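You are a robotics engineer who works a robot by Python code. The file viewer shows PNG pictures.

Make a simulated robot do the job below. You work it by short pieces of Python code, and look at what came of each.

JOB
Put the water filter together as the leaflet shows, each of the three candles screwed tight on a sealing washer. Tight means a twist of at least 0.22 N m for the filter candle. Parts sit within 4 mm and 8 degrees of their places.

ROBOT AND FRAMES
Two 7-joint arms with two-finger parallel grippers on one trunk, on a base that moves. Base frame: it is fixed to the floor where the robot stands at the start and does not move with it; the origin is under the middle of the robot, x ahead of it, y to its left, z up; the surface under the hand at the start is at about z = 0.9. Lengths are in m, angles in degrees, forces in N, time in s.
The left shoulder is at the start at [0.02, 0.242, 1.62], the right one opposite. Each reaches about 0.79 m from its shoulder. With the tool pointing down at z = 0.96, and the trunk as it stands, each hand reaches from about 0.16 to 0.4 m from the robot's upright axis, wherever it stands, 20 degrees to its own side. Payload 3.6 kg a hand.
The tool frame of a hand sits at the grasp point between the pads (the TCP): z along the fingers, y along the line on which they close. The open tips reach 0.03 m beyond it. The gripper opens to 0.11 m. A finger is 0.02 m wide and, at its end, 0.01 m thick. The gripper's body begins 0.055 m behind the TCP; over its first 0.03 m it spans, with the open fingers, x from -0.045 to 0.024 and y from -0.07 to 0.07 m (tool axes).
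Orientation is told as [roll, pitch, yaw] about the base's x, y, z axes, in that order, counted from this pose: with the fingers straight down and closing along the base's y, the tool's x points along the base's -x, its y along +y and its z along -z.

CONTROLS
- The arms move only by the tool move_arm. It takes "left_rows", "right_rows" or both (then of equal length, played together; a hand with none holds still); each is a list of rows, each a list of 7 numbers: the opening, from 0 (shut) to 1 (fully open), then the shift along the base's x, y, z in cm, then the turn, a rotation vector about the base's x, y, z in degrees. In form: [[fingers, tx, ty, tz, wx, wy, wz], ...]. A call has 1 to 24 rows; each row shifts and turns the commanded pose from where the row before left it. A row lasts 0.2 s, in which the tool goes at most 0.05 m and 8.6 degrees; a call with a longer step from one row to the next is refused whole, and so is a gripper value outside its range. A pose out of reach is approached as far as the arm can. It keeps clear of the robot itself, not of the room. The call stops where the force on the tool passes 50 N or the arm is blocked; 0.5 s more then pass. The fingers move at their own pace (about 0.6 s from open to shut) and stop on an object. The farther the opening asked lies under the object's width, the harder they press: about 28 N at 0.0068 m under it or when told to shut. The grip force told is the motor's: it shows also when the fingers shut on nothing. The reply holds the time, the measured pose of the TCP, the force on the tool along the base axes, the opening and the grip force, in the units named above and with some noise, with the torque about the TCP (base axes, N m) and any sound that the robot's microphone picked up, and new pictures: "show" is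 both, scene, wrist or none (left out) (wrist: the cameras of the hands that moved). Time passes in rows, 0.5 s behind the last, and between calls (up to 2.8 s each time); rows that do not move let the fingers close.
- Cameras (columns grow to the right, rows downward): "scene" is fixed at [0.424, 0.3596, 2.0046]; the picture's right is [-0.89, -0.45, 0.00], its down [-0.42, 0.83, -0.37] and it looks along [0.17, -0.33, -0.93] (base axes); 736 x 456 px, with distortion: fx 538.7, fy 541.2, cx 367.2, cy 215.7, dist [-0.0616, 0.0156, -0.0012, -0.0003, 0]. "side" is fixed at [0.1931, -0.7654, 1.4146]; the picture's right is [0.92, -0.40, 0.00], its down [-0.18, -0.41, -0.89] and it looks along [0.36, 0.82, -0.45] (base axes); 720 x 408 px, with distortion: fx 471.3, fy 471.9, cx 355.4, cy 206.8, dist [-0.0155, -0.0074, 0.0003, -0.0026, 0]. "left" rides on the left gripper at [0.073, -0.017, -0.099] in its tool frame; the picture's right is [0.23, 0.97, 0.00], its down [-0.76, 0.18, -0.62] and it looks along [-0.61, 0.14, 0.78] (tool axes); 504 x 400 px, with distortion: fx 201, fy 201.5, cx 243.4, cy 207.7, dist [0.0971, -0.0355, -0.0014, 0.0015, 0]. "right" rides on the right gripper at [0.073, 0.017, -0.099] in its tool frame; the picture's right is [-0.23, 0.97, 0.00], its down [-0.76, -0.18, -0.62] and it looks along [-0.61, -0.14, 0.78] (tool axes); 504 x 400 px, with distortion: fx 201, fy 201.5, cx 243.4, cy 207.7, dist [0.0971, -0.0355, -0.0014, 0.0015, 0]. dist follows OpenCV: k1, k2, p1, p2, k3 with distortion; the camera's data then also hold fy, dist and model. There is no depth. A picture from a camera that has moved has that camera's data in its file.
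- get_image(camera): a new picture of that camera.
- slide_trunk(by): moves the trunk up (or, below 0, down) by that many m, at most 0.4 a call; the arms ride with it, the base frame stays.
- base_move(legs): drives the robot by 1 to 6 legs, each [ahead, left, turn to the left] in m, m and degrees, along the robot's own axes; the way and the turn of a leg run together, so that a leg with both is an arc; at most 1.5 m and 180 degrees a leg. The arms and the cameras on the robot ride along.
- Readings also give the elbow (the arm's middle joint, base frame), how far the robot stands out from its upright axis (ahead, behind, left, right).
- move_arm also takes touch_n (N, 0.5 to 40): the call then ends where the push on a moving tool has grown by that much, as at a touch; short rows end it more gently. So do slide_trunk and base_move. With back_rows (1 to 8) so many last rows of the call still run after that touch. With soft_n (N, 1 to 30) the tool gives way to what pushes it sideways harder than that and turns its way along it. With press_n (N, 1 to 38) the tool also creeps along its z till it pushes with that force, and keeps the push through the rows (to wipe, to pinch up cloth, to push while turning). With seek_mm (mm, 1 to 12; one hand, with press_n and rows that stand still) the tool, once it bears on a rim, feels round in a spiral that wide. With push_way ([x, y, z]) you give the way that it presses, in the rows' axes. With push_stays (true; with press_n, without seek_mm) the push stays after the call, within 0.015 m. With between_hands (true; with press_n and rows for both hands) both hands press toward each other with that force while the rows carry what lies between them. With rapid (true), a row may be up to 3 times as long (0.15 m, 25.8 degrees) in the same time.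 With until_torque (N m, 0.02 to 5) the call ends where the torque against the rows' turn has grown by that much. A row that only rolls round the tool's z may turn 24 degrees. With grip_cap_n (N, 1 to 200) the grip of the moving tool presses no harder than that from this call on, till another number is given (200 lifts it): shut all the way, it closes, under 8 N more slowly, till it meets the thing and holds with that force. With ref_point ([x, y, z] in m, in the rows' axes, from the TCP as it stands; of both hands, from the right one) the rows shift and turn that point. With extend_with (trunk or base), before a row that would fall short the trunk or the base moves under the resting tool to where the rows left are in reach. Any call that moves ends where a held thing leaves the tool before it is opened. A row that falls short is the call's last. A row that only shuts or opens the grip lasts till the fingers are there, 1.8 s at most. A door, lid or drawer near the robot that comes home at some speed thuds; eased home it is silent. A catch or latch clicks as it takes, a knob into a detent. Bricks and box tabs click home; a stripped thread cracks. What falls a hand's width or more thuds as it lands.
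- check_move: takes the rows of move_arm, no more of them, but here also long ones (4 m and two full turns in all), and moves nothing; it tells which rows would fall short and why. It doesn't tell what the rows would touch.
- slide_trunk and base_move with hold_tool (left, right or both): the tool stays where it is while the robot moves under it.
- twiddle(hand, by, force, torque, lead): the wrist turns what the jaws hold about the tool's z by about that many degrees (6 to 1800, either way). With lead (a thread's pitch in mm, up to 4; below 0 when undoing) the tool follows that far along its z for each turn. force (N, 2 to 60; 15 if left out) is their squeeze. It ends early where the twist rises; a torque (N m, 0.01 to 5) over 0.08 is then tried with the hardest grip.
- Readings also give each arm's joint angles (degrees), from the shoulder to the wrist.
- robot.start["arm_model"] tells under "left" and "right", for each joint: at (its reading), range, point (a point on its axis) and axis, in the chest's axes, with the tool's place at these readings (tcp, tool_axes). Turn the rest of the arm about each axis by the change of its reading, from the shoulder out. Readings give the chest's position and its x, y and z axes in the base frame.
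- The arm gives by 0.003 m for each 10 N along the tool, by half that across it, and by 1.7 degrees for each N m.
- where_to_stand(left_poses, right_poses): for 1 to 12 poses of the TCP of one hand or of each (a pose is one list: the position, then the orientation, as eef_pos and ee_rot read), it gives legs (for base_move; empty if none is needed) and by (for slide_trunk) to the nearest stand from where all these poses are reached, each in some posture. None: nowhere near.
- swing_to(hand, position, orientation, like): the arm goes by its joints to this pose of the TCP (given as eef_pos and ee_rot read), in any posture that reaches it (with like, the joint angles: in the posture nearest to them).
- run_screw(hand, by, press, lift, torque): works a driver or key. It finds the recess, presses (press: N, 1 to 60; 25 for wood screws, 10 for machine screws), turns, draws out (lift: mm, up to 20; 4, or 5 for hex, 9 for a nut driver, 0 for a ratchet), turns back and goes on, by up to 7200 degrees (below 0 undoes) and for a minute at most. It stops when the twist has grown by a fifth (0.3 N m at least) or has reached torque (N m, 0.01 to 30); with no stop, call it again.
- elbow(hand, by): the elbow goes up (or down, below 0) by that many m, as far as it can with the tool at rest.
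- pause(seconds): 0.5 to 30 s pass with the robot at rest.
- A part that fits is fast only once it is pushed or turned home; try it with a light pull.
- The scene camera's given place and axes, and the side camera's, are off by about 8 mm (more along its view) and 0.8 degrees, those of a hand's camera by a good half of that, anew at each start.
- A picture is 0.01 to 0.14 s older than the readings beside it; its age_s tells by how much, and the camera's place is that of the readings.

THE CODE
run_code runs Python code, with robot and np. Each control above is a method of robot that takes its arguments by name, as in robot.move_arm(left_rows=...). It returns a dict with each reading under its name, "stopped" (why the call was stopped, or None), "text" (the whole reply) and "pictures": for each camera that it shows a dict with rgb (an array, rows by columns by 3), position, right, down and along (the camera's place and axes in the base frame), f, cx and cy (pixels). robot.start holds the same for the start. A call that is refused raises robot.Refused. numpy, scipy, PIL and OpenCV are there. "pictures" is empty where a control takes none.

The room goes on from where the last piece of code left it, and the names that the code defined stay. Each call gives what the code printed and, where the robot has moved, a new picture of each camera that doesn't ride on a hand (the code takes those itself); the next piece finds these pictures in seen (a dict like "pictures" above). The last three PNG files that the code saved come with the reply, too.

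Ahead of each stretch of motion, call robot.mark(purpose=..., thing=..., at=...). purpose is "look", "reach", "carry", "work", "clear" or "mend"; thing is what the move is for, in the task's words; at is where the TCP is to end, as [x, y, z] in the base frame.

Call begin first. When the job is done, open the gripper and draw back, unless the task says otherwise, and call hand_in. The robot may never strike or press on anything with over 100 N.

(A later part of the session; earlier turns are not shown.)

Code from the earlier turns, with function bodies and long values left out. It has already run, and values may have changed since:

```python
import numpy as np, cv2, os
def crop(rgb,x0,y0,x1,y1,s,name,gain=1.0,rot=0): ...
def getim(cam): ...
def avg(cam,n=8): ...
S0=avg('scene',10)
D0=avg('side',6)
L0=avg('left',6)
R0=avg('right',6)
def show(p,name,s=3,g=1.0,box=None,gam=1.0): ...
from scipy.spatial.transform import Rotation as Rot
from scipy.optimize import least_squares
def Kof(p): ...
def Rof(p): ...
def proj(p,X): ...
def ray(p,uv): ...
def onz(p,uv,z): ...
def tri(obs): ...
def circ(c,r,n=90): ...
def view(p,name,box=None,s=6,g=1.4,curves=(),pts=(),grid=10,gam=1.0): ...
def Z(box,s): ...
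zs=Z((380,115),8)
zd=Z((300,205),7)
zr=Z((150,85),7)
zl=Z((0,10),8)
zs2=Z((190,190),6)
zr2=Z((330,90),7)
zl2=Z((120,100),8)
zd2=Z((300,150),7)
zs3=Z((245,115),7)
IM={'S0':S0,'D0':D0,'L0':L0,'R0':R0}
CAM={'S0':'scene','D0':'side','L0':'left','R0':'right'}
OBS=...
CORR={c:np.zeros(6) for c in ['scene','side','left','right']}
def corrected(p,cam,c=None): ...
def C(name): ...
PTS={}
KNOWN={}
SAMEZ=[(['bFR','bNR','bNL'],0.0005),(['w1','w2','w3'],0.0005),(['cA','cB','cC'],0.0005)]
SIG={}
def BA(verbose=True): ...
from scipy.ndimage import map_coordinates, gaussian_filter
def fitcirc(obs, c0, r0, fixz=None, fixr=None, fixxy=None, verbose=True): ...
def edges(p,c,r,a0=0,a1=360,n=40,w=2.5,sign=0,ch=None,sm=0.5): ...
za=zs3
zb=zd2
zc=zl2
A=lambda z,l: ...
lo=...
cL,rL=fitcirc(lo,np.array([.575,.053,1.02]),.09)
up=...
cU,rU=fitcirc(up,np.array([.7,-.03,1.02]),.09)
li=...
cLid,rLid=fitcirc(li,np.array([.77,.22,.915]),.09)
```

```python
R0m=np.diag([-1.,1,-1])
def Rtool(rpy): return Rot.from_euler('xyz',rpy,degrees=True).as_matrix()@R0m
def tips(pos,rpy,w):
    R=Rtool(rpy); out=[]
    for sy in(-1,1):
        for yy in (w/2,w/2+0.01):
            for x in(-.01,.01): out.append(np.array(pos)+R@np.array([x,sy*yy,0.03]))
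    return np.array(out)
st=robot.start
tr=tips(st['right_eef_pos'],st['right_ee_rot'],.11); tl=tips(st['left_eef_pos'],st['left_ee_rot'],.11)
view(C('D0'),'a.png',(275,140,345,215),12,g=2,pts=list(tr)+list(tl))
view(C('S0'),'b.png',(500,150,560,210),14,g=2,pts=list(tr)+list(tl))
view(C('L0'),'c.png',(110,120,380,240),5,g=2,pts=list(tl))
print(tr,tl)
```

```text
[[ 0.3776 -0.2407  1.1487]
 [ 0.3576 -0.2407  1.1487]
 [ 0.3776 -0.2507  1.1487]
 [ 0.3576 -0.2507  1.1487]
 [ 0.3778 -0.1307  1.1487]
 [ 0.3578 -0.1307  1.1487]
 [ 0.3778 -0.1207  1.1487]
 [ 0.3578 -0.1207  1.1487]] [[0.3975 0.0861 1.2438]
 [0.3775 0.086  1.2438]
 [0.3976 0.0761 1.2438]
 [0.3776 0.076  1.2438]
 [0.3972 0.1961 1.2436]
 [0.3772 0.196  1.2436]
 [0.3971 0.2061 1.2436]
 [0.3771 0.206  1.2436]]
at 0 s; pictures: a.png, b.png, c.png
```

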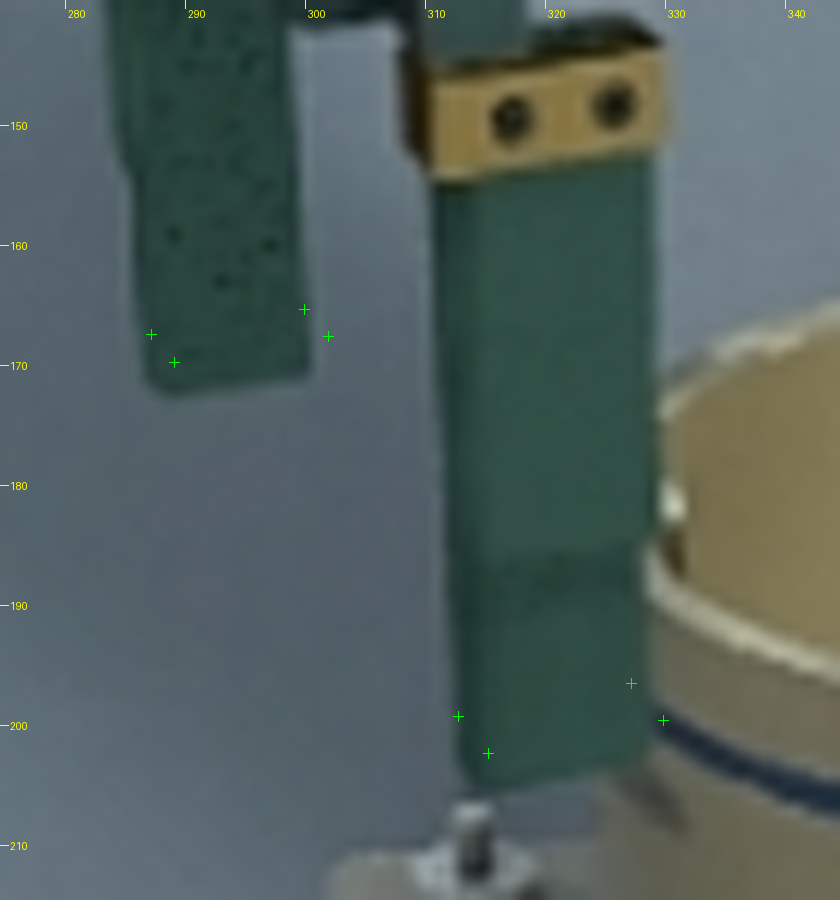

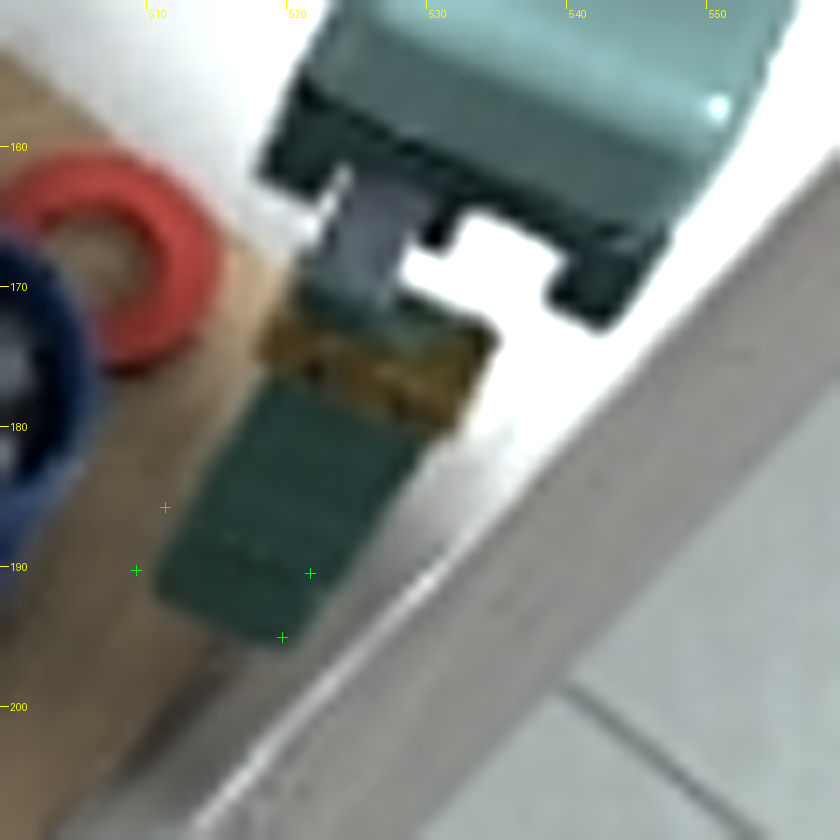

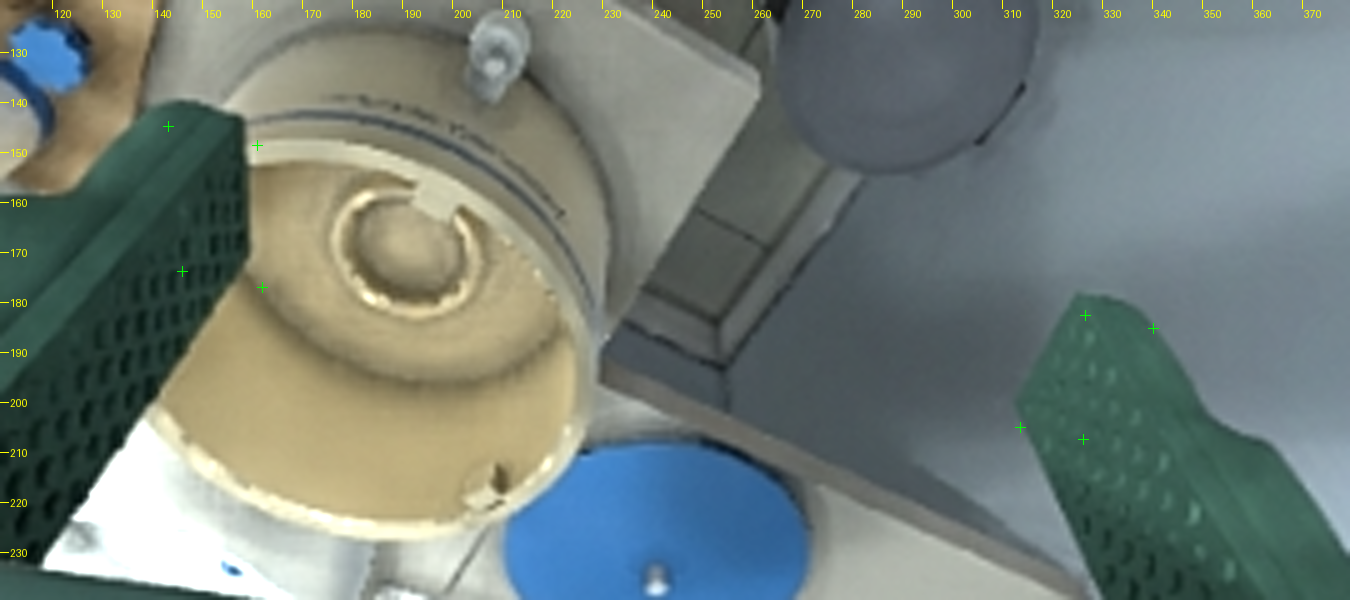

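```python
z1=Z((275,140),12); z2=Z((500,150),14); z3=Z((110,120),5)
sg=np.array([.0005,.0005,.001])
def addk(n,X,o,s=sg): KNOWN[n]=(np.array(X),s); OBS[n]=o; PTS[n]=np.array(X)
addk('lt0',tl[0],{'L0':z3(251,250)}); addk('lt1',tl[1],{'L0':z3(243,118)})
addk('lt4',tl[4],{'L0':z3(1015,405)}); addk('lt5',tl[5],{'L0':z3(1079,292)})
addk('rt0',tr[0],{'R0':zr(166,815)}); addk('rt1',tr[1],{'R0':zr(88,681)})
addk('rt4',tr[4],{'R0':zr(1147,612),'D0':z1(312,378)}); addk('rt5',tr[5],{'R0':zr(1145,447),'D0':z1(166,399)})
addk('rt23',(tr[2]+tr[3])/2+[0,.0007,0],{'D0':z1(568,779)})
addk('rt67',(tr[6]+tr[7])/2-[0,.0007,0],{'S0':z2(217,628)})
BA()
```

```text
scene [ 1.5 -4.2 -9.7] [-0.48 -0.18  0.78]
side [ 0.6 -6.3 -4.8] [ 0.34  0.35 -0.43]
left [-1.   1.9  7.8] [-0.1   0.42 -0.12]
right [ 3.6  0.4 -4.2] [ 0.47 -0.58 -0.49]
S0 rms 0.25 []
D0 rms 0.19 []
R0 rms 0.26 []
L0 rms 0.23 []
cA [ 0.5556 -0.1272  1.0174] [1.2 1.  1.4]
cB [ 0.5355 -0.1937  1.0175] [1.2 1.  1.4]
cC [ 0.5158 -0.2601  1.0173] [1.2 1.2 1.4]
knob [ 0.4453 -0.3149  0.9356] [1.2 1.4 1.8]
basket [ 0.4132 -0.2398  0.9686] [1.  1.1 1.6]
w1 [ 0.4604 -0.0742  0.9135] [1.1 1.  1.8]
w2 [ 0.3943 -0.303   0.9135] [1.1 1.4 1.8]
w3 [ 0.5054 -0.313   0.9133] [1.5 1.6 1.8]
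tapknob [ 0.5194 -0.0948  0.9314] [1.3 1.  1.9]
caph [ 0.4402 -0.1445  0.9287] [1.1 1.1 2.3]
capd [ 0.4383 -0.1437  0.9186] [1.1 1.  1.9]
peg1 [ 0.4938 -0.1084  0.9247] [1.3 1.1 2.4]
bFR [ 0.5217 -0.3658  0.9072] [1.6 1.8 1.9]
bNR [ 0.3338 -0.3077  0.9073] [1.2 1.4 1.8]
bNL [ 0.4156 -0.0325  0.9072] [1.1 1.  1.8]
stem [0.4646 0.0884 0.9659] [1.2 1.  1.9]
lidpin [0.7719 0.219  0.932 ] [3.3 1.9 4.2]
ring [0.5763 0.0532 0.928 ] [2.1 1.5 4.4]
lug0 [0.4986 0.0779 1.0247] [1.2 1.  1.7]
ccorner [0.47   0.201  0.9014] [1.7 1.9 2.9]
lt0 [0.397  0.0858 1.2428] [0.5 0.4 0.9]
lt1 [0.3777 0.086  1.2441] [0.4 0.4 0.8]
lt4 [0.3971 0.1961 1.2436] [0.4 0.4 0.8]
lt5 [0.3773 0.196  1.2439] [0.4 0.4 0.8]
rt0 [ 0.3773 -0.2411  1.1487] [0.5 0.5 0.8]
rt1 [ 0.358  -0.2407  1.1495] [0.4 0.4 0.9]
rt4 [ 0.3774 -0.1304  1.1481] [0.4 0.4 0.7]
rt5 [ 0.3582 -0.1307  1.149 ] [0.4 0.4 0.7]
rt23 [ 0.3677 -0.2501  1.1485] [0.5 0.5 0.8]
rt67 [ 0.3677 -0.1211  1.1482] [0.5 0.5 1. ]
at 0 s; pictures: none, as the robot has not moved
```

```python
S,D,L,Rr=C('S0'),C('D0'),C('L0'),C('R0')
def reC(l,cs): return [(c,uv) for (p,uv),c in zip(l,cs)]
print('lower');cL,rL=fitcirc(reC(lo,[S,D,L]),cL,rL)
print('upper');cU,rU=fitcirc(reC(up,[S,D]),cU,rU)
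print('lid');cLid,rLid=fitcirc(reC(li,[S,L]),cLid,rLid)
def width(p,z,a,b,X):
    # width between two silhouette points at the range of X
    d=ray(p,A(z,[a,b])); return np.linalg.norm(X-p['position'])*np.linalg.norm(d[0]-d[1])
def zat(p,z,q,xy,r):
    # height of near-side point on a cylinder of radius r
    d=ray(p,z(*q))[0]; o=p['position']; h=np.hypot(*(np.array(xy[:2])-o[:2]))-r
    return o[2]+d[2]*h/np.hypot(d[0],d[1])
P=PTS
print('basket d',width(D,zd,(246,690),(500,680),P['basket']),'inner',width(D,zd,(260,686),(484,682),P['basket']),'bottom',zat(D,zd,(372,974),P['basket'],.0265))
print('cap d',width(D,zd,(193,600),(442,592),P['capd']),'handle',width(Rr,zr,(818,410),(888,410),P['caph']))
print('candle cap d',width(D,zd,(773,440),(911,436),P['cC']),'body',width(D,zd,(742,540),(930,530),P['cC']-[0,0,.025]),'capbot',zat(D,zd,(838,538),P['cC'],.013),'bot',zat(D,zd,(815,886),P['cC'],.019),'bluetop',zat(D,zd,(815,840),P['cC'],.019))
print('knob d',width(D,zd,(573,985),(748,980),P['knob']),'neck',width(D,zd,(598,1075),(715,1070),P['knob']-[0,0,.02]),'headbot',zat(D,zd,(660,1068),P['knob'],.017),'bot',zat(D,zd,(657,1117),P['knob'],.011))
print('washer d',width(D,zd,(315,1098),(507,1095),P['w2']),'hole',width(D,zd,(362,1095),(460,1093),P['w2']),'bot',zat(D,zd,(411,1181),P['w2'],.018))
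print('tapknob d',width(D,zd,(470,385),(574,383),P['tapknob']),'neck',width(D,zd,(492,440),(552,440),P['tapknob']),'headbot',zat(D,zd,(522,423),P['tapknob'],.013),'bot',zat(D,zd,(522,462),P['tapknob'],.007))
print('stem d',width(D,zd2,(88,420),(113,420),P['stem']),'body',width(D,zd2,(65,440),(137,440),P['stem']),'bodytop',zat(D,zd2,(101,440),P['stem'],0))
print('lidpin d',width(S,zs2,(310,589),(348,589),P['lidpin']))
print('ring');fitcirc([(S,A(za,[(730,1035),(848,925),(965,1035),(848,1150)])),(L,A(zc,[(455,540),(590,667),(690,570),(510,463)]))],P['ring'],.035)
print('ring in');fitcirc([(S,A(za,[(755,1035),(848,947),(940,1035),(848,1128)])),(L,A(zc,[(473,540),(585,647),(668,570)]))],P['ring'],.03)
for q in[(314,470),(551,390)]:
    for z in(.925,.935): X=onz(S,za(*q),z)[0]; d=X-cU; print('stud',X,np.hypot(*d[:2]),np.degrees(np.arctan2(d[1],d[0])))
print('stud d',width(S,za,(285,482),(346,482),np.array([.8,-.05,.92])))
for q in[(920,660),(553,1005),(1062,1135)]:
    X=onz(S,za(*q),cL[2])[0]; d=X-cL; print('lug',X,np.hypot(*d[:2]),np.degrees(np.arctan2(d[1],d[0])))
d=P['stem']-cL; print('tap',np.hypot(*d[:2]),np.degrees(np.arctan2(d[1],d[0])))
def oncyl(p,uv,c,r):
    d=ray(p,uv)[0]; o=p['position']; a=d[:2]@d[:2]; e=o[:2]-c[:2]; b=2*d[:2]@e; cc=e@e-r*r
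    t=(-b-np.sqrt(max(b*b-4*a*cc,0)))/2/a; X=o+t*d; return X,np.degrees(np.arctan2(X[1]-c[1],X[0]-c[0]))
print(oncyl(D,zb(988,597),cU,rU),oncyl(D,zb(984,667),cU,rU),oncyl(S,za(253,718),cU,rU),oncyl(Rr,zr(1139,1000),cU,rU))
```

```text
lower
c [0.5778 0.0535 1.0237] r 0.0964 rms 0.47
upper
c [ 0.77   -0.0474  1.0327] r 0.0958 rms 0.25
lid
c [0.7706 0.2182 0.9107] r 0.0970 rms 0.91
basket d 0.05507116625414321 inner 0.048550997364440004 bottom 0.9099144003705009
cap d 0.062258155370657556 handle 0.017516723051781046
candle cap d 0.02963748640257088 body 0.04108370406365545 capbot 0.9987194235478996 bot 0.9067559483390518 bluetop 0.9200947758870428
knob d 0.03606966832910779 neck 0.024431801337729545 headbot 0.9277623726286023 bot 0.908154620922819
washer d 0.03973035095169577 hole 0.020290423672182326 bot 0.9079059211590055
tapknob d 0.027994224802092554 neck 0.016116484389415833 headbot 0.9254519190149574 bot 0.908757837007822
stem d 0.0075637394652922334 body 0.02178191003612591 bodytop 0.9536749915200605
lidpin d 0.012839376914733525
ring
c [0.5753 0.0544 0.9306] r 0.0350 rms 0.19
ring in
c [0.5755 0.0538 0.9292] r 0.0283 rms 0.14
stud [ 0.8152 -0.0352  0.925 ] 0.04679123082452083 15.083058350374724
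stud [ 0.8116 -0.0316  0.935 ] 0.044476494078789196 20.793792733031808
stud [ 0.7619 -0.0956  0.925 ] 0.04887073005561775 -99.62155025590226
stud [ 0.7588 -0.0914  0.935 ] 0.045438224111625 -104.37219373831175
stud d 0.01950209655260119
lug [ 0.5957 -0.0285  1.0237] 0.08390256529333268 -77.69846573915828
lug [0.6382 0.1101 1.0237] 0.0827892051182467 43.11615364461171
lug [0.4976 0.078  1.0237] 0.08391730549993527 163.0015414858101
tap 0.11848899830466528 162.85867283701205
(array([ 0.6785, -0.0756,  0.9338]), np.float64(-162.87627368734218)) (array([ 0.6788, -0.0763,  0.9103]), np.float64(-162.45151409289616)) (array([0.7896, 0.0463, 0.9214]), np.float64(78.21340775456638)) (array([ 0.6786, -0.0758,  0.9218]), np.float64(-162.76375834208136))
at 0 s; pictures: none, as the robot has not moved
```

```python
import inspect
print([a for a in dir(robot) if not a.startswith('_')])
def wts(**k):
    try:
        r=robot.where_to_stand(**k); print(r if r is None else {a:b for a,b in r.items() if a!='pictures'})
    except Exception as e: print('ERR',e)
wts(right_poses=[[.413,-.24,.97,0,0,0],[.577,.0535,.99,0,0,0],[.577,.0535,1.12,0,0,0]])
wts(right_poses=[[.68,-.07,1.02,0,0,0]])
wts(left_poses=[[.771,.218,.945,0,0,0]])
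wts(left_poses=[[.771,.218,.945,0,0,0],[.577,.0535,1.2,0,0,0],[.4646,.0884,.98,0,0,0]],right_poses=[[.68,-.07,1.02,0,0,0],[.413,-.24,.97,0,0,0],[.577,.0535,.99,0,0,0],[.577,.0535,1.3,0,0,0],[.394,-.303,.94,0,0,0]])
r=robot.check_move(right_rows=[[1,4.5,-5.4,-20,0,0,0],[1,16,29,2,0,0,0]]); print(r['text'])
```

```text
['Refused', 'start']
{'stopped': None, 'text': 'legs: [[0.15, 0.075, 0.0]]\nby: -0.3', 'legs': [[0.15, 0.075, 0.0]], 'by': -0.3}
{'stopped': None, 'text': 'legs: [[0.15, 0.075, 0.0]]\nby: -0.4', 'legs': [[0.15, 0.075, 0.0]], 'by': -0.4}
{'stopped': None, 'text': 'legs: [[0.15, 0.075, 0.0], [0.0, 0.0, -15.0]]\nby: -0.5', 'legs': [[0.15, 0.075, 0.0], [0.0, 0.0, -15.0]], 'by': -0.5}
{'stopped': None, 'text': 'legs: [[0.15, 0.15, 0.0], [0.0, 0.0, -15.0]]\nby: -0.4', 'legs': [[0.15, 0.15, 0.0], [0.0, 0.0, -15.0]], 'by': -0.4}
right hand would fall short: row 2 (row 2: the arm is stretched; short by 0.317 m and 0.0 degrees; the last pose is in reach with the trunk moved by -0.35 m; with extend_with the robot looks for a place from which the rows are in reach)
at 0 s; pictures: scene, side
```

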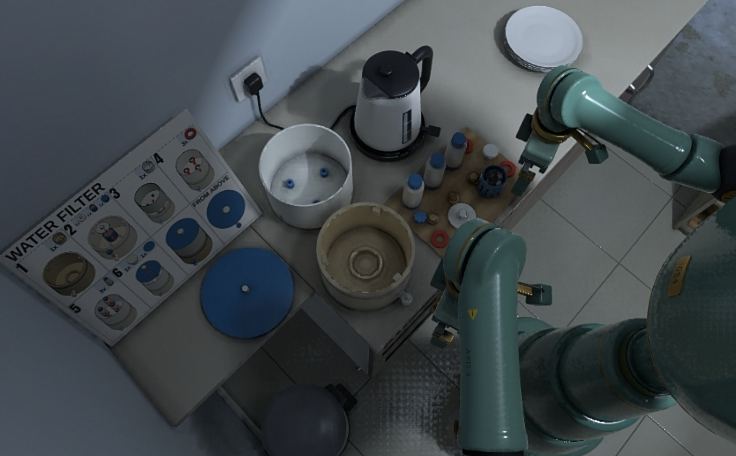

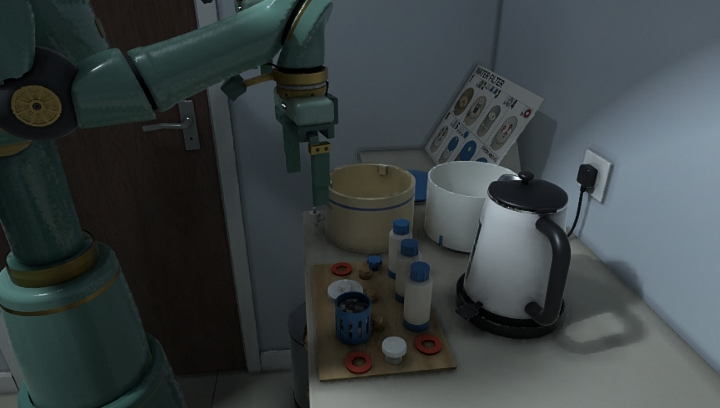

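```python
S,D,L,Rr=C('S0'),C('D0'),C('L0'),C('R0')
n17=np.array([np.cos(np.radians(-17)),np.sin(np.radians(-17)),0]); t17=np.array([-n17[1],n17[0],0])
line=lambda d,z:np.array([n17*d+t17*t+[0,0,z] for t in np.linspace(-.6,.6,60)])
view(S,'a.png',(340,180,736,456),3,g=2.2,grid=20,curves=[circ([0,0,.0],.27),circ([0,0,.3],.27),line(.3915,.9035),line(.42,0),circ([0,0,1.0],.1)])
view(D,'b.png',(0,0,380,408),3,g=2.2,grid=20,curves=[circ([0,0,1.0],.1),circ([0,0,.8],.13),line(.3915,.9035)])
# handles
print(tri([(L,np.array([352,110])/3),(Rr,np.array([790,262])/3)]))
print(onz(L,np.array([[870,385],[790,300]])/3,.42), onz(S,[[305,425]],.42), tri([(L,np.array([870,385])/3),(S,np.array([305,425]))]))
AM=robot.start['arm_model']
def fk(hand,q):
    m=AM[hand]; R=np.eye(3); t=np.zeros(3); pts=[]; axs=[]
    for i in range(7):
        a=np.array(m['axis'][i],float); a/=np.linalg.norm(a); p=np.array(m['point'][i])
        pts.append(R@p+t); axs.append(R@a)
        Ri=Rot.from_rotvec(a*np.radians(q[i]-m['at'][i])).as_matrix()
        t=R@(p-Ri@p)+t; R=R@Ri
    return R@np.array(m['tcp'])+t, R@np.array(m['tool_axes']).T, np.array(pts), np.array(axs)
print(fk('right',AM['right']['at'])[2]); print(fk('right',[0,0,0,0,0,0,0])[:3])
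```

```text
(array([ 0.3792, -0.1366,  0.7885]), [array([-0. ,  0.1]), array([-0. , -0.1])])
[[0.5635 0.3934 0.42  ]
 [0.4822 0.2442 0.42  ]] [[0.5783 0.4075 0.42  ]] (array([0.5827, 0.4108, 0.3537]), [array([-0.4,  0.4]), array([0.4, 0.8])])
[[ 0.0195 -0.1737  0.0003]
 [ 0.0195 -0.2418  0.0002]
 [ 0.0303 -0.2361 -0.0926]
 [ 0.0842 -0.2194 -0.3055]
 [ 0.1801 -0.207  -0.3074]
 [ 0.3666 -0.1855 -0.2519]
 [ 0.3667 -0.1855 -0.3069]]
(array([ 0.0197, -0.2418, -0.7897]), array([[-1.    , -0.0001,  0.0004],
       [-0.0001,  1.    ,  0.    ],
       [-0.0004,  0.    , -1.    ]]), array([[ 0.0195, -0.1737,  0.0003],
       [ 0.0195, -0.2418,  0.0002],
       [ 0.0195, -0.2417, -0.0934],
       [ 0.0487, -0.2417, -0.3117],
       [ 0.0195, -0.2417, -0.4039],
       [ 0.0196, -0.2417, -0.5997],
       [ 0.0197, -0.2418, -0.6547]]))
at 0 s; pictures: a.png, b.png
```

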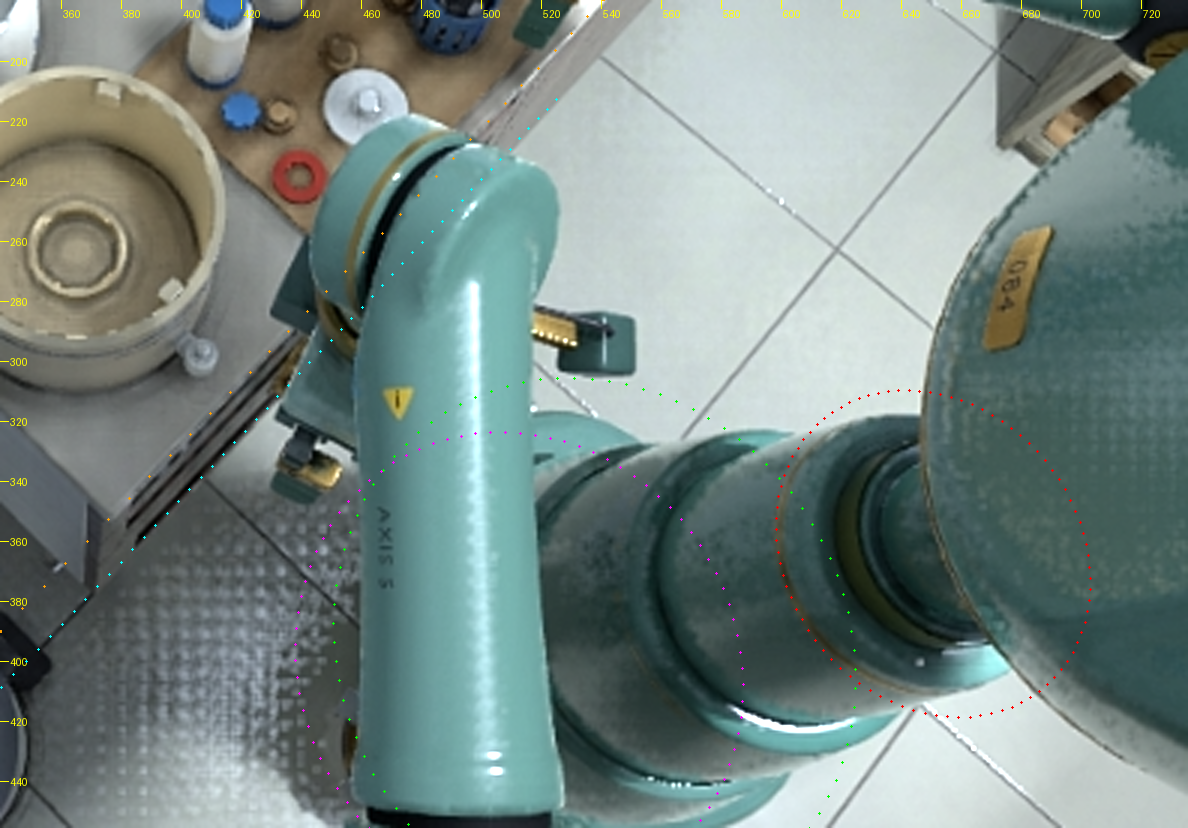

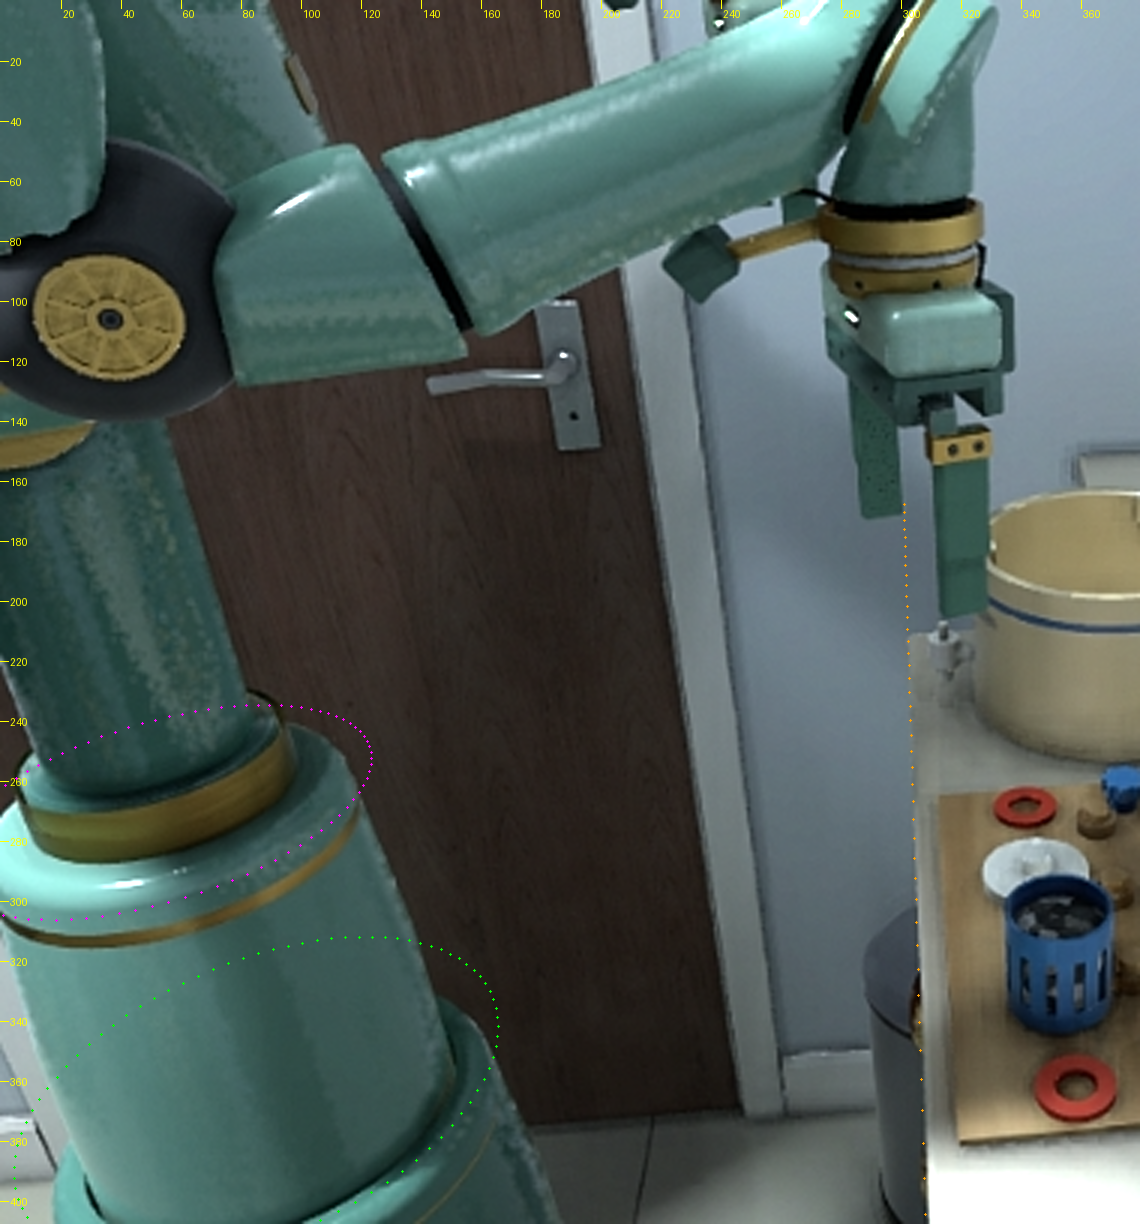

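```python
def totool(p,uv,pos,rpy,axis,val):
    R=Rtool(rpy); o=R.T@(p['position']-np.array(pos)); d=ray(p,uv)@R
    t=(val-o[axis])/d[:,axis]; return o+d*t[:,None]
rp,rr=st['right_eef_pos'],st['right_ee_rot']; lp,lr=st['left_eef_pos'],st['left_ee_rot']
print(totool(Rr,(np.array([[122,972],[1292,825],[1160,662],[235,808],[147,988],[1278,860],[1500,1130],[5,1190]])+.5)/3-.5,rp,rr,0,.024))
print(totool(L,(np.array([[1445,1051],[1280,843],[135,675],[1410,1070]])+.5)/3-.5,lp,lr,0,.024))
z4=Z((255,60),7)
for yy in (-.05,-.06):
  print(yy,totool(D,A(z4,[(311,576),(556,545),(305,462),(553,450),(552,310),(283,320)]),rp,rr,1,yy))
print(totool(D,A(z4,[(148,410),(141,325),(130,205),(311,576)]),rp,rr,0,.024))
print(totool(D,A(z4,[(583,445),(580,268),(525,238)]),rp,rr,0,-.045))
print(totool(D,A(z4,[(390,665),(530,645),(390,600)]),rp,rr,1,-.07))
view(D,'a.png',(205,50,350,215),8,g=2.2)
view(S,'b.png',(505,60,625,205),9,g=1.6)
```

```text
[[ 0.024  -0.0521 -0.0738]
 [ 0.024   0.0525 -0.0743]
 [ 0.024   0.0529 -0.0564]
 [ 0.024  -0.0528 -0.0552]
 [ 0.024  -0.0477 -0.0757]
 [ 0.024   0.05   -0.0768]
 [ 0.024   0.0512 -0.0929]
 [ 0.024  -0.0495 -0.0909]]
[[ 0.024   0.0505 -0.0739]
 [ 0.024   0.0499 -0.0562]
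 [ 0.024  -0.0523 -0.0562]
 [ 0.024   0.0457 -0.0754]]
-0.05 [[ 0.0204 -0.05   -0.053 ]
 [-0.0254 -0.05   -0.0521]
 [ 0.0201 -0.05   -0.0735]
 [-0.0254 -0.05   -0.0697]
 [-0.026  -0.05   -0.0947]
 [ 0.0222 -0.05   -0.0984]]
-0.06 [[ 0.0232 -0.06   -0.0566]
 [-0.0216 -0.06   -0.0557]
 [ 0.023  -0.06   -0.0767]
 [-0.0217 -0.06   -0.0729]
 [-0.0223 -0.06   -0.0975]
 [ 0.0251 -0.06   -0.1011]]
[[ 0.024   0.0443 -0.058 ]
 [ 0.024   0.0439 -0.075 ]
 [ 0.024   0.0442 -0.0982]
 [ 0.024  -0.0626 -0.0575]]
[[-0.045  -0.0139 -0.058 ]
 [-0.045  -0.0149 -0.092 ]
 [-0.045   0.014  -0.0913]]
[[ 0.0132 -0.07   -0.0422]
 [-0.0125 -0.07   -0.0419]
 [ 0.0125 -0.07   -0.0539]]
at 0 s; pictures: a.png, b.png
```

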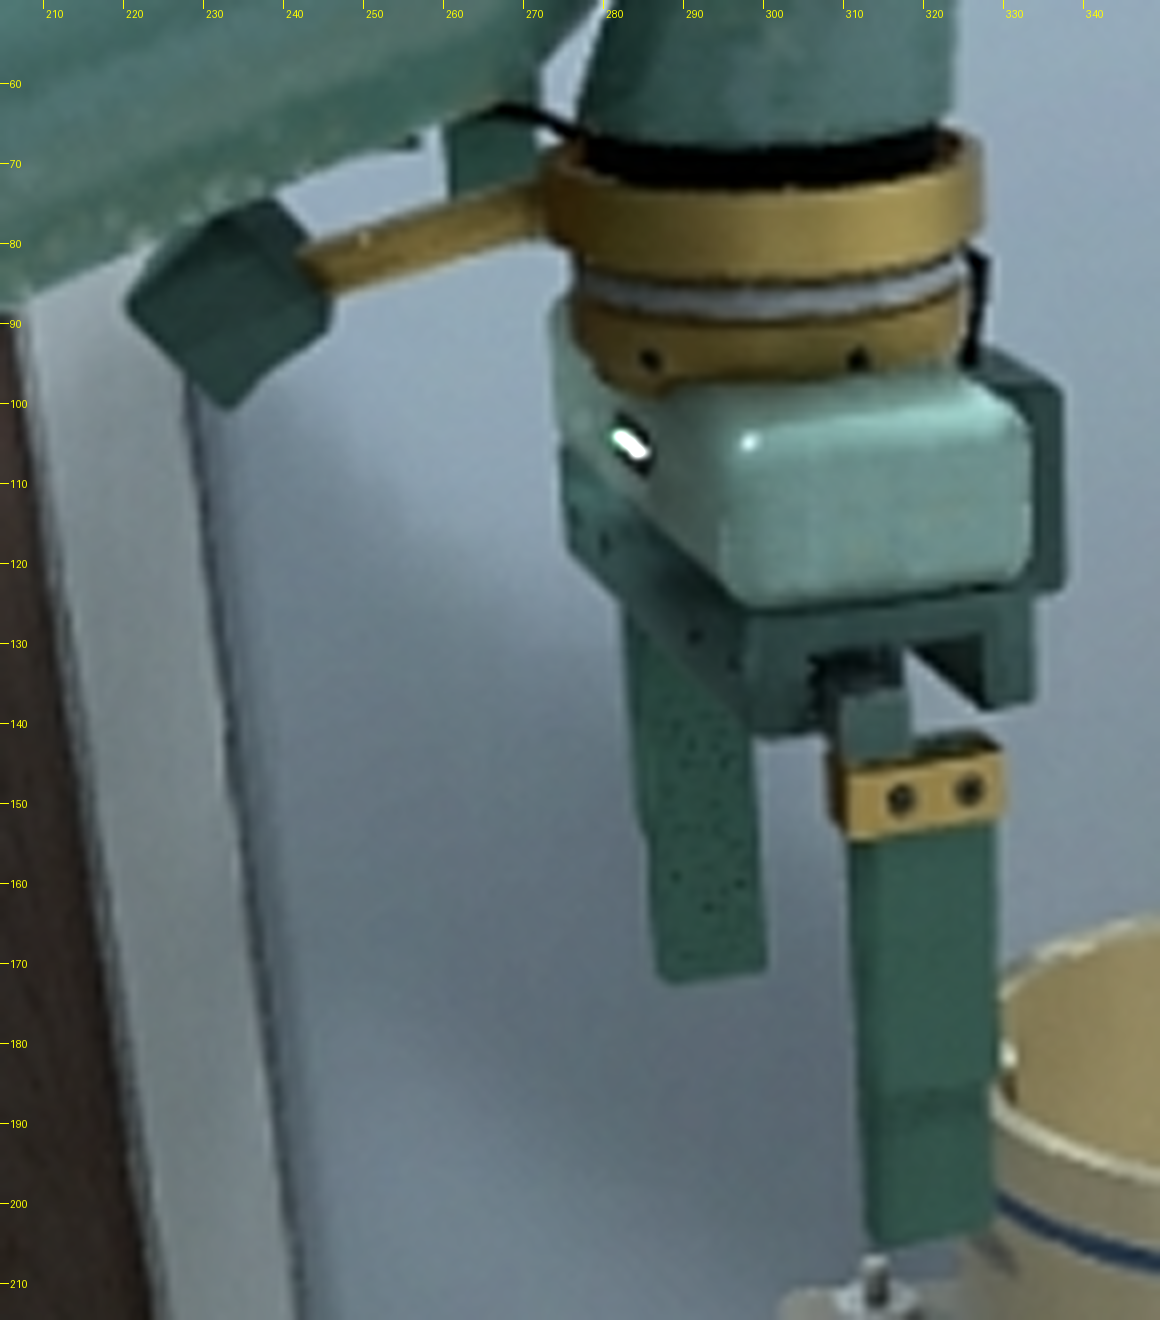

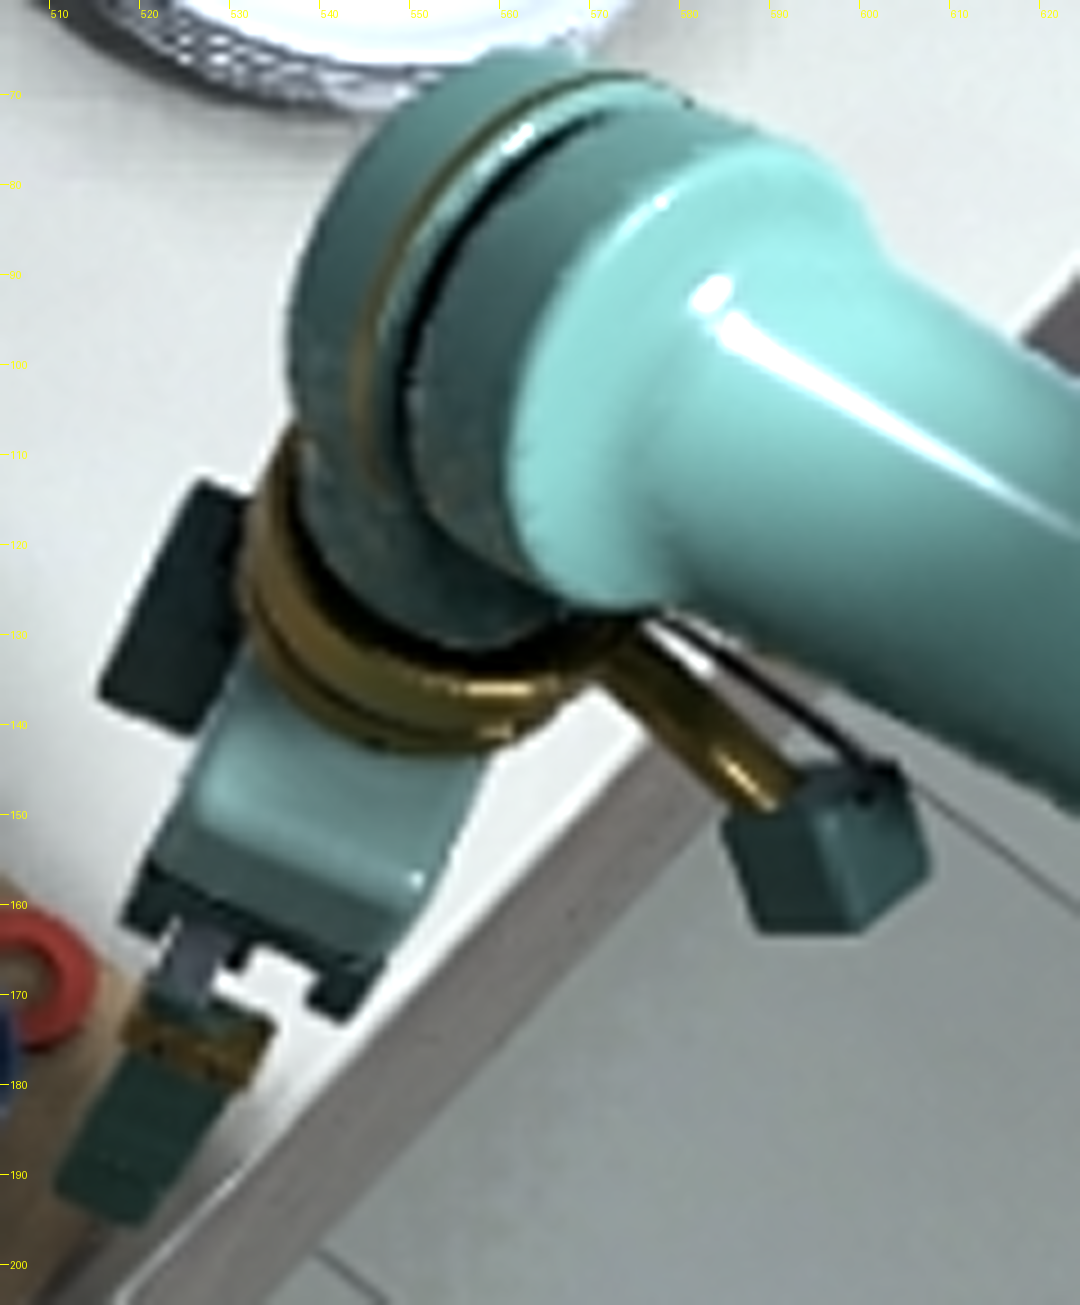

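```python
def ik(hand,Pc,Rc,q0,wq=0.002):
    lim=np.array(AM[hand]['range'],float)
    def res(q):
        p,R,_,_=fk(hand,q)
        return np.r_[(p-Pc)*100,Rot.from_matrix(R@Rc.T).as_rotvec()*30,(q-q0)*wq]
    s=least_squares(res,np.clip(q0,lim[:,0]+3.01,lim[:,1]-3.01),bounds=(lim[:,0]+3,lim[:,1]-3),max_nfev=60)
    return s.x,np.linalg.norm(s.fun[:3])*10,np.degrees(np.linalg.norm(s.fun[3:6])/30)
def Ryt(yaw,tilt=0): # tilt>0: body leans to the tool's +x (camera) side, fingers point ahead
    return Rot.from_euler('z',yaw,degrees=True).as_matrix()@Rot.from_euler('y',-tilt,degrees=True).as_matrix()@R0m
print(Ryt(0,10)[:,2])
def test(stand,h,hand,poses,q0=None):
    Rb=Rot.from_euler('z',stand[2],degrees=True).as_matrix(); o=np.array([stand[0],stand[1],h])
    q=np.array(q0 if q0 is not None else ([50,50,-60,80,90,-110,60] if hand=='left' else [50,50,-60,80,90,-110,60]),float)
    for n,p,yaw,tilt in poses:
        Pc=Rb.T@(np.array(p)-o); Rc=Rb.T@Ryt(yaw,tilt)
        q,e,a=ik(hand,Pc,Rc,q); pts=fk(hand,q)[2]
        print('%-8s d=%.3f err %.1fmm %.1fdeg'%(n,np.linalg.norm(Pc-Rc[:,2]*.19-pts[1]),e,a),np.round(q),'elbow',np.round(Rb@pts[3]+o,2))
pol=lambda c,r,a,z:[c[0]+r*np.cos(np.radians(a)),c[1]+r*np.sin(np.radians(a)),z]
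RP=[('basket',[.413,-.24,.975],-17,0),('ring',[.578,.0535,.995],-17,0),('cap',[.44,-.144,.95],-17,0),('tapk',[.519,-.095,.95],-17,0),('tap',[.4646,.0884,1.0],-17,0),
('up',pol(cU,.094,180,1.02),90,0),('uphi',pol(cU,.094,180,1.16),90,0),('upset',pol(cL,.094,146,1.135),56,0),
('w2',[.394,-.303,.94],-17,10),('w3',[.505,-.313,.94],-17,10),('s343',pol(cL,.04,343,1.07),-17,10),('s343hi',pol(cL,.04,343,1.2),-17,10),('s103',pol(cL,.04,103,1.07),103,10),('s103hi',pol(cL,.04,103,1.2),103,10),('s223',pol(cL,.04,223,1.07),-137,10),
('c343hi',pol(cL,.046,343,1.29),0,0),('c103hi',pol(cL,.046,103,1.29),0,0),('c103',pol(cL,.046,103,1.16),0,0)]
LP=[('lid',[.771,.218,.945],-17,0),('lidhi',[.578,.0535,1.21],-17,0),('up',pol(cU,.094,150,1.02),60,0),('uphi',pol(cU,.094,150,1.16),60,0),('upset',pol(cL,.094,116,1.135),26,0)]
stand=np.r_[(n17*.10+t17*.19)[:2],-17]; print(stand)
for h in(1.30,1.36):
    print(h); test(stand,h,'right',RP); test(stand,h,'left',LP)
```

```text
[ 0.1736  0.     -0.9848]
[  0.1512   0.1525 -17.    ]
1.3
basket   d=0.375 err 0.0mm 0.0deg [  46.   60.  -62.  114.  101. -107.   83.] elbow [ 0.16 -0.37  1.19]
ring     d=0.511 err 0.0mm 0.0deg [  64.    2.  -75.   75.  101. -118.  107.] elbow [ 0.38 -0.15  1.17]
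cap      d=0.381 err 0.0mm 0.0deg [  50.   45.  -71.  113.   96. -110.   98.] elbow [ 0.22 -0.33  1.15]
tapk     d=0.449 err 0.0mm 0.0deg [  56.   29.  -72.   95.   97. -112.   97.] elbow [ 0.29 -0.28  1.15]
tap      d=0.419 err 0.0mm 0.0deg [  66.    8.  -86.  103.  106. -118.  132.] elbow [ 0.37 -0.18  1.17]
up       d=0.585 err 0.1mm 0.0deg [  74.   -3.  -71.   39.  100. -109.  -33.] elbow [ 0.4  -0.13  1.22]
uphi     d=0.580 err 0.0mm 0.0deg [  88.   -1.  -70.   43.  119. -127.  -20.] elbow [ 0.41 -0.14  1.3 ]
upset    d=0.444 err 0.0mm 0.0deg [  96.    3.  -91.   96.  130. -107.   54.] elbow [ 0.4  -0.17  1.33]
w2       d=0.378 err 0.0mm 0.0deg [  72.   72. -102.  114.   82.  -69.   69.] elbow [ 0.12 -0.39  1.26]
w3       d=0.467 err 0.0mm 0.0deg [ 74.  55. -99.  90.  93. -71.  60.] elbow [ 0.21 -0.37  1.24]
s343     d=0.506 err 0.0mm 0.0deg [  93.    3. -102.   77.  113.  -91.  102.] elbow [ 0.4  -0.17  1.31]
s343hi   d=0.511 err 0.0mm 0.0deg [ 107.    3.  -97.   75.  130. -103.  103.] elbow [ 0.39 -0.16  1.39]
s103     d=0.500 err 0.0mm 0.0deg [  77.    3.  -80.   79.  117. -109.  -11.] elbow [ 0.39 -0.16  1.23]
s103hi   d=0.506 err 0.0mm 0.0deg [  93.    3.  -78.   77.  137. -118.   -5.] elbow [ 0.4  -0.16  1.32]
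s223     d=0.494 err 0.0mm 0.0deg [  66.    2.  -65.   81.  135. -161.  -99.] elbow [ 0.38 -0.16  1.18]
c343hi   d=0.566 err 182.0mm 32.9deg [  91.    2.  -62.  110.  161. -161. -169.] elbow [ 0.4  -0.16  1.32]
c103hi   d=0.534 err 144.2mm 27.2deg [  90.   -4.  -61.  109.  161. -161. -169.] elbow [ 0.41 -0.13  1.31]
c103     d=0.505 err 150.7mm 25.5deg [  81.   -3.  -71.  114.  154. -161. -169.] elbow [ 0.41 -0.13  1.26]
lid      d=0.578 err 0.0mm 0.0deg [  63.   19.  -59.   44.   89. -103.   52.] elbow [0.53 0.37 1.17]
lidhi    d=0.479 err 0.0mm 0.0deg [ 102.   15.  -88.   86.  141. -118.  112.] elbow [0.54 0.34 1.36]
up       d=0.593 err 0.0mm 0.0deg [  84.   -8. -102.   31.  125.  -94.  145.] elbow [0.51 0.22 1.26]
uphi     d=0.589 err 0.0mm 0.0deg [  98.   -6.  -99.   36.  138. -111.  154.] elbow [0.51 0.23 1.34]
upset    d=0.382 err 0.0mm 0.0deg [  99.   31.  -95.  113.  129. -105.  157.] elbow [0.55 0.43 1.34]
1.36
basket   d=0.401 err 0.0mm 0.0deg [ 38.  56. -61. 108.  90. -99.  77.] elbow [ 0.15 -0.36  1.22]
ring     d=0.528 err 0.0mm 0.0deg [  56.    0.  -72.   69.   89. -112.   99.] elbow [ 0.36 -0.14  1.19]
cap      d=0.410 err 0.0mm 0.0deg [  41.   42.  -69.  105.   85. -104.   91.] elbow [ 0.21 -0.31  1.18]
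tapk     d=0.474 err 0.0mm 0.0deg [  48.   26.  -70.   87.   86. -106.   89.] elbow [ 0.28 -0.26  1.17]
tap      d=0.439 err 0.0mm 0.0deg [  54.    8.  -83.   98.   94. -118.  126.] elbow [ 0.34 -0.17  1.18]
up       d=0.597 err 0.1mm 0.0deg [ 70.  -8. -72.  27.  93. -98. -44.] elbow [ 0.4  -0.1   1.27]
uphi     d=0.578 err 0.0mm 0.0deg [  82.   -1.  -72.   44.  112. -119.  -24.] elbow [ 0.4  -0.15  1.33]
upset    d=0.445 err 0.0mm 0.0deg [  87.    3.  -93.   96.  120. -105.   53.] elbow [ 0.4  -0.17  1.34]
w2       d=0.409 err 0.0mm 0.0deg [  61.   67. -100.  106.   74.  -61.   67.] elbow [ 0.14 -0.39  1.29]
w3       d=0.492 err 0.0mm 0.0deg [ 65.  51. -96.  82.  87. -64.  56.] elbow [ 0.22 -0.36  1.26]
s343     d=0.514 err 0.0mm 0.0deg [  84.    3. -101.   74.  103.  -89.  101.] elbow [ 0.4  -0.16  1.32]
s343hi   d=0.505 err 0.0mm 0.0deg [  98.    4.  -96.   77.  120. -100.  104.] elbow [ 0.4  -0.17  1.4 ]
s103     d=0.509 err 0.0mm 0.0deg [  72.    3.  -84.   76.  110. -101.  -17.] elbow [ 0.39 -0.16  1.26]
s103hi   d=0.499 err 0.0mm 0.0deg [  87.    4.  -82.   79.  129. -110.   -9.] elbow [ 0.4  -0.17  1.35]
s223     d=0.503 err 0.0mm 0.0deg [  64.    4.  -73.   78.  115. -139. -118.] elbow [ 0.37 -0.16  1.23]
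c343hi   d=0.550 err 185.8mm 31.1deg [  88.    3.  -66.  111.  161. -161. -169.] elbow [ 0.4  -0.16  1.36]
c103hi   d=0.517 err 147.8mm 25.2deg [  87.   -3.  -65.  111.  161. -161. -169.] elbow [ 0.41 -0.13  1.36]
c103     d=0.503 err 155.6mm 26.6deg [  76.   -3.  -77.  115.  147. -161. -169.] elbow [ 0.4  -0.13  1.29]
lid      d=0.598 err 0.1mm 0.0deg [ 62.  11. -62.  26.  84. -89.  38.] elbow [0.52 0.33 1.23]
lidhi    d=0.470 err 0.0mm 0.0deg [  97.   16.  -93.   89.  132. -109.  108.] elbow [0.55 0.34 1.4 ]
up       d=0.605 err 1.9mm 0.2deg [  76.  -17. -103.   11.  122.  -89.  132.] elbow [0.47 0.18 1.28]
uphi     d=0.587 err 0.0mm 0.0deg [  93.   -5. -102.   38.  133. -102.  151.] elbow [0.52 0.23 1.37]
upset    d=0.383 err 0.0mm 0.0deg [  94.   31. -101.  112.  119.  -96.  154.] elbow [0.55 0.42 1.37]
at 0 s; pictures: none, as the robot has not moved
```

```python
uv=lambda X:np.round(np.c_[np.atleast_2d(X)@n17,np.atleast_2d(X)@t17,np.atleast_2d(X)[:,2]],3)
print('door floor',uv(onz(D,[[270,372],[200,375]],0)))
print('shelf corner',uv(onz(S,[[172,427]],.9035)))
print('L floor wall',uv(onz(L,np.array([[1000,215],[1500,370]])/3,0)))
print('bin',uv(np.array([.5827,.4108,.35])),'pedal',uv(onz(L,np.array([[775,290]])/3,.03)))
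X,e=tri([(S,np.array([385,69.5])),(D,np.array([526,175]))]); print('kettle knob',X,e,uv(X))
X,e=tri([(S,zs(440,130)),(D,np.array([467,311]))]); print('kettle switch',X,e)
print('leaflet',tri([(S,np.array([188,109.])),(D,np.array([543,98.]))]),tri([(S,np.array([-3,257.])),(D,np.array([478,65.]))]),onz(S,[[262,214],[112,346]],.9035))
print(robot.where_to_stand(left_poses=[[.771,.218,.945,0,0,-17]],right_poses=[[.676,-.047,1.02,0,0,90],[.413,-.24,.97,0,0,-17],[.622,.04,1.29,0,0,0]])['text'])
```

```text
door floor [[ 0.215  0.712  0.   ]
 [-0.057  0.73   0.   ]]
shelf corner [[0.573 0.717 0.904]]
L floor wall [[ 0.147  0.705  0.   ]
 [-0.147  1.793  0.   ]]
bin [[0.437 0.563 0.35 ]] pedal [[0.44  0.406 0.03 ]]
kettle knob [ 0.6973 -0.2609  1.1352] [array([0.1, 0.2]), array([ 0.3, -0.1])] [[ 0.743 -0.046  1.135]]
kettle switch [ 0.5811 -0.3     0.9387] [array([-0.4, -0.6]), array([-1. ,  0.3])]
leaflet (array([0.9767, 0.0088, 1.1626]), [array([-0.2, -0.5]), array([-0.4,  0.3])]) (array([1.0995, 0.4036, 1.1597]), [array([0.5, 0.7]), array([ 0.4, -0.3])]) [[0.8366 0.0542 0.9035]
 [0.9573 0.4481 0.9035]]
legs: [[0.15, 0.15, 0.0], [0.0, 0.0, -15.0]]
by: -0.4
at 0 s; pictures: scene, side
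```

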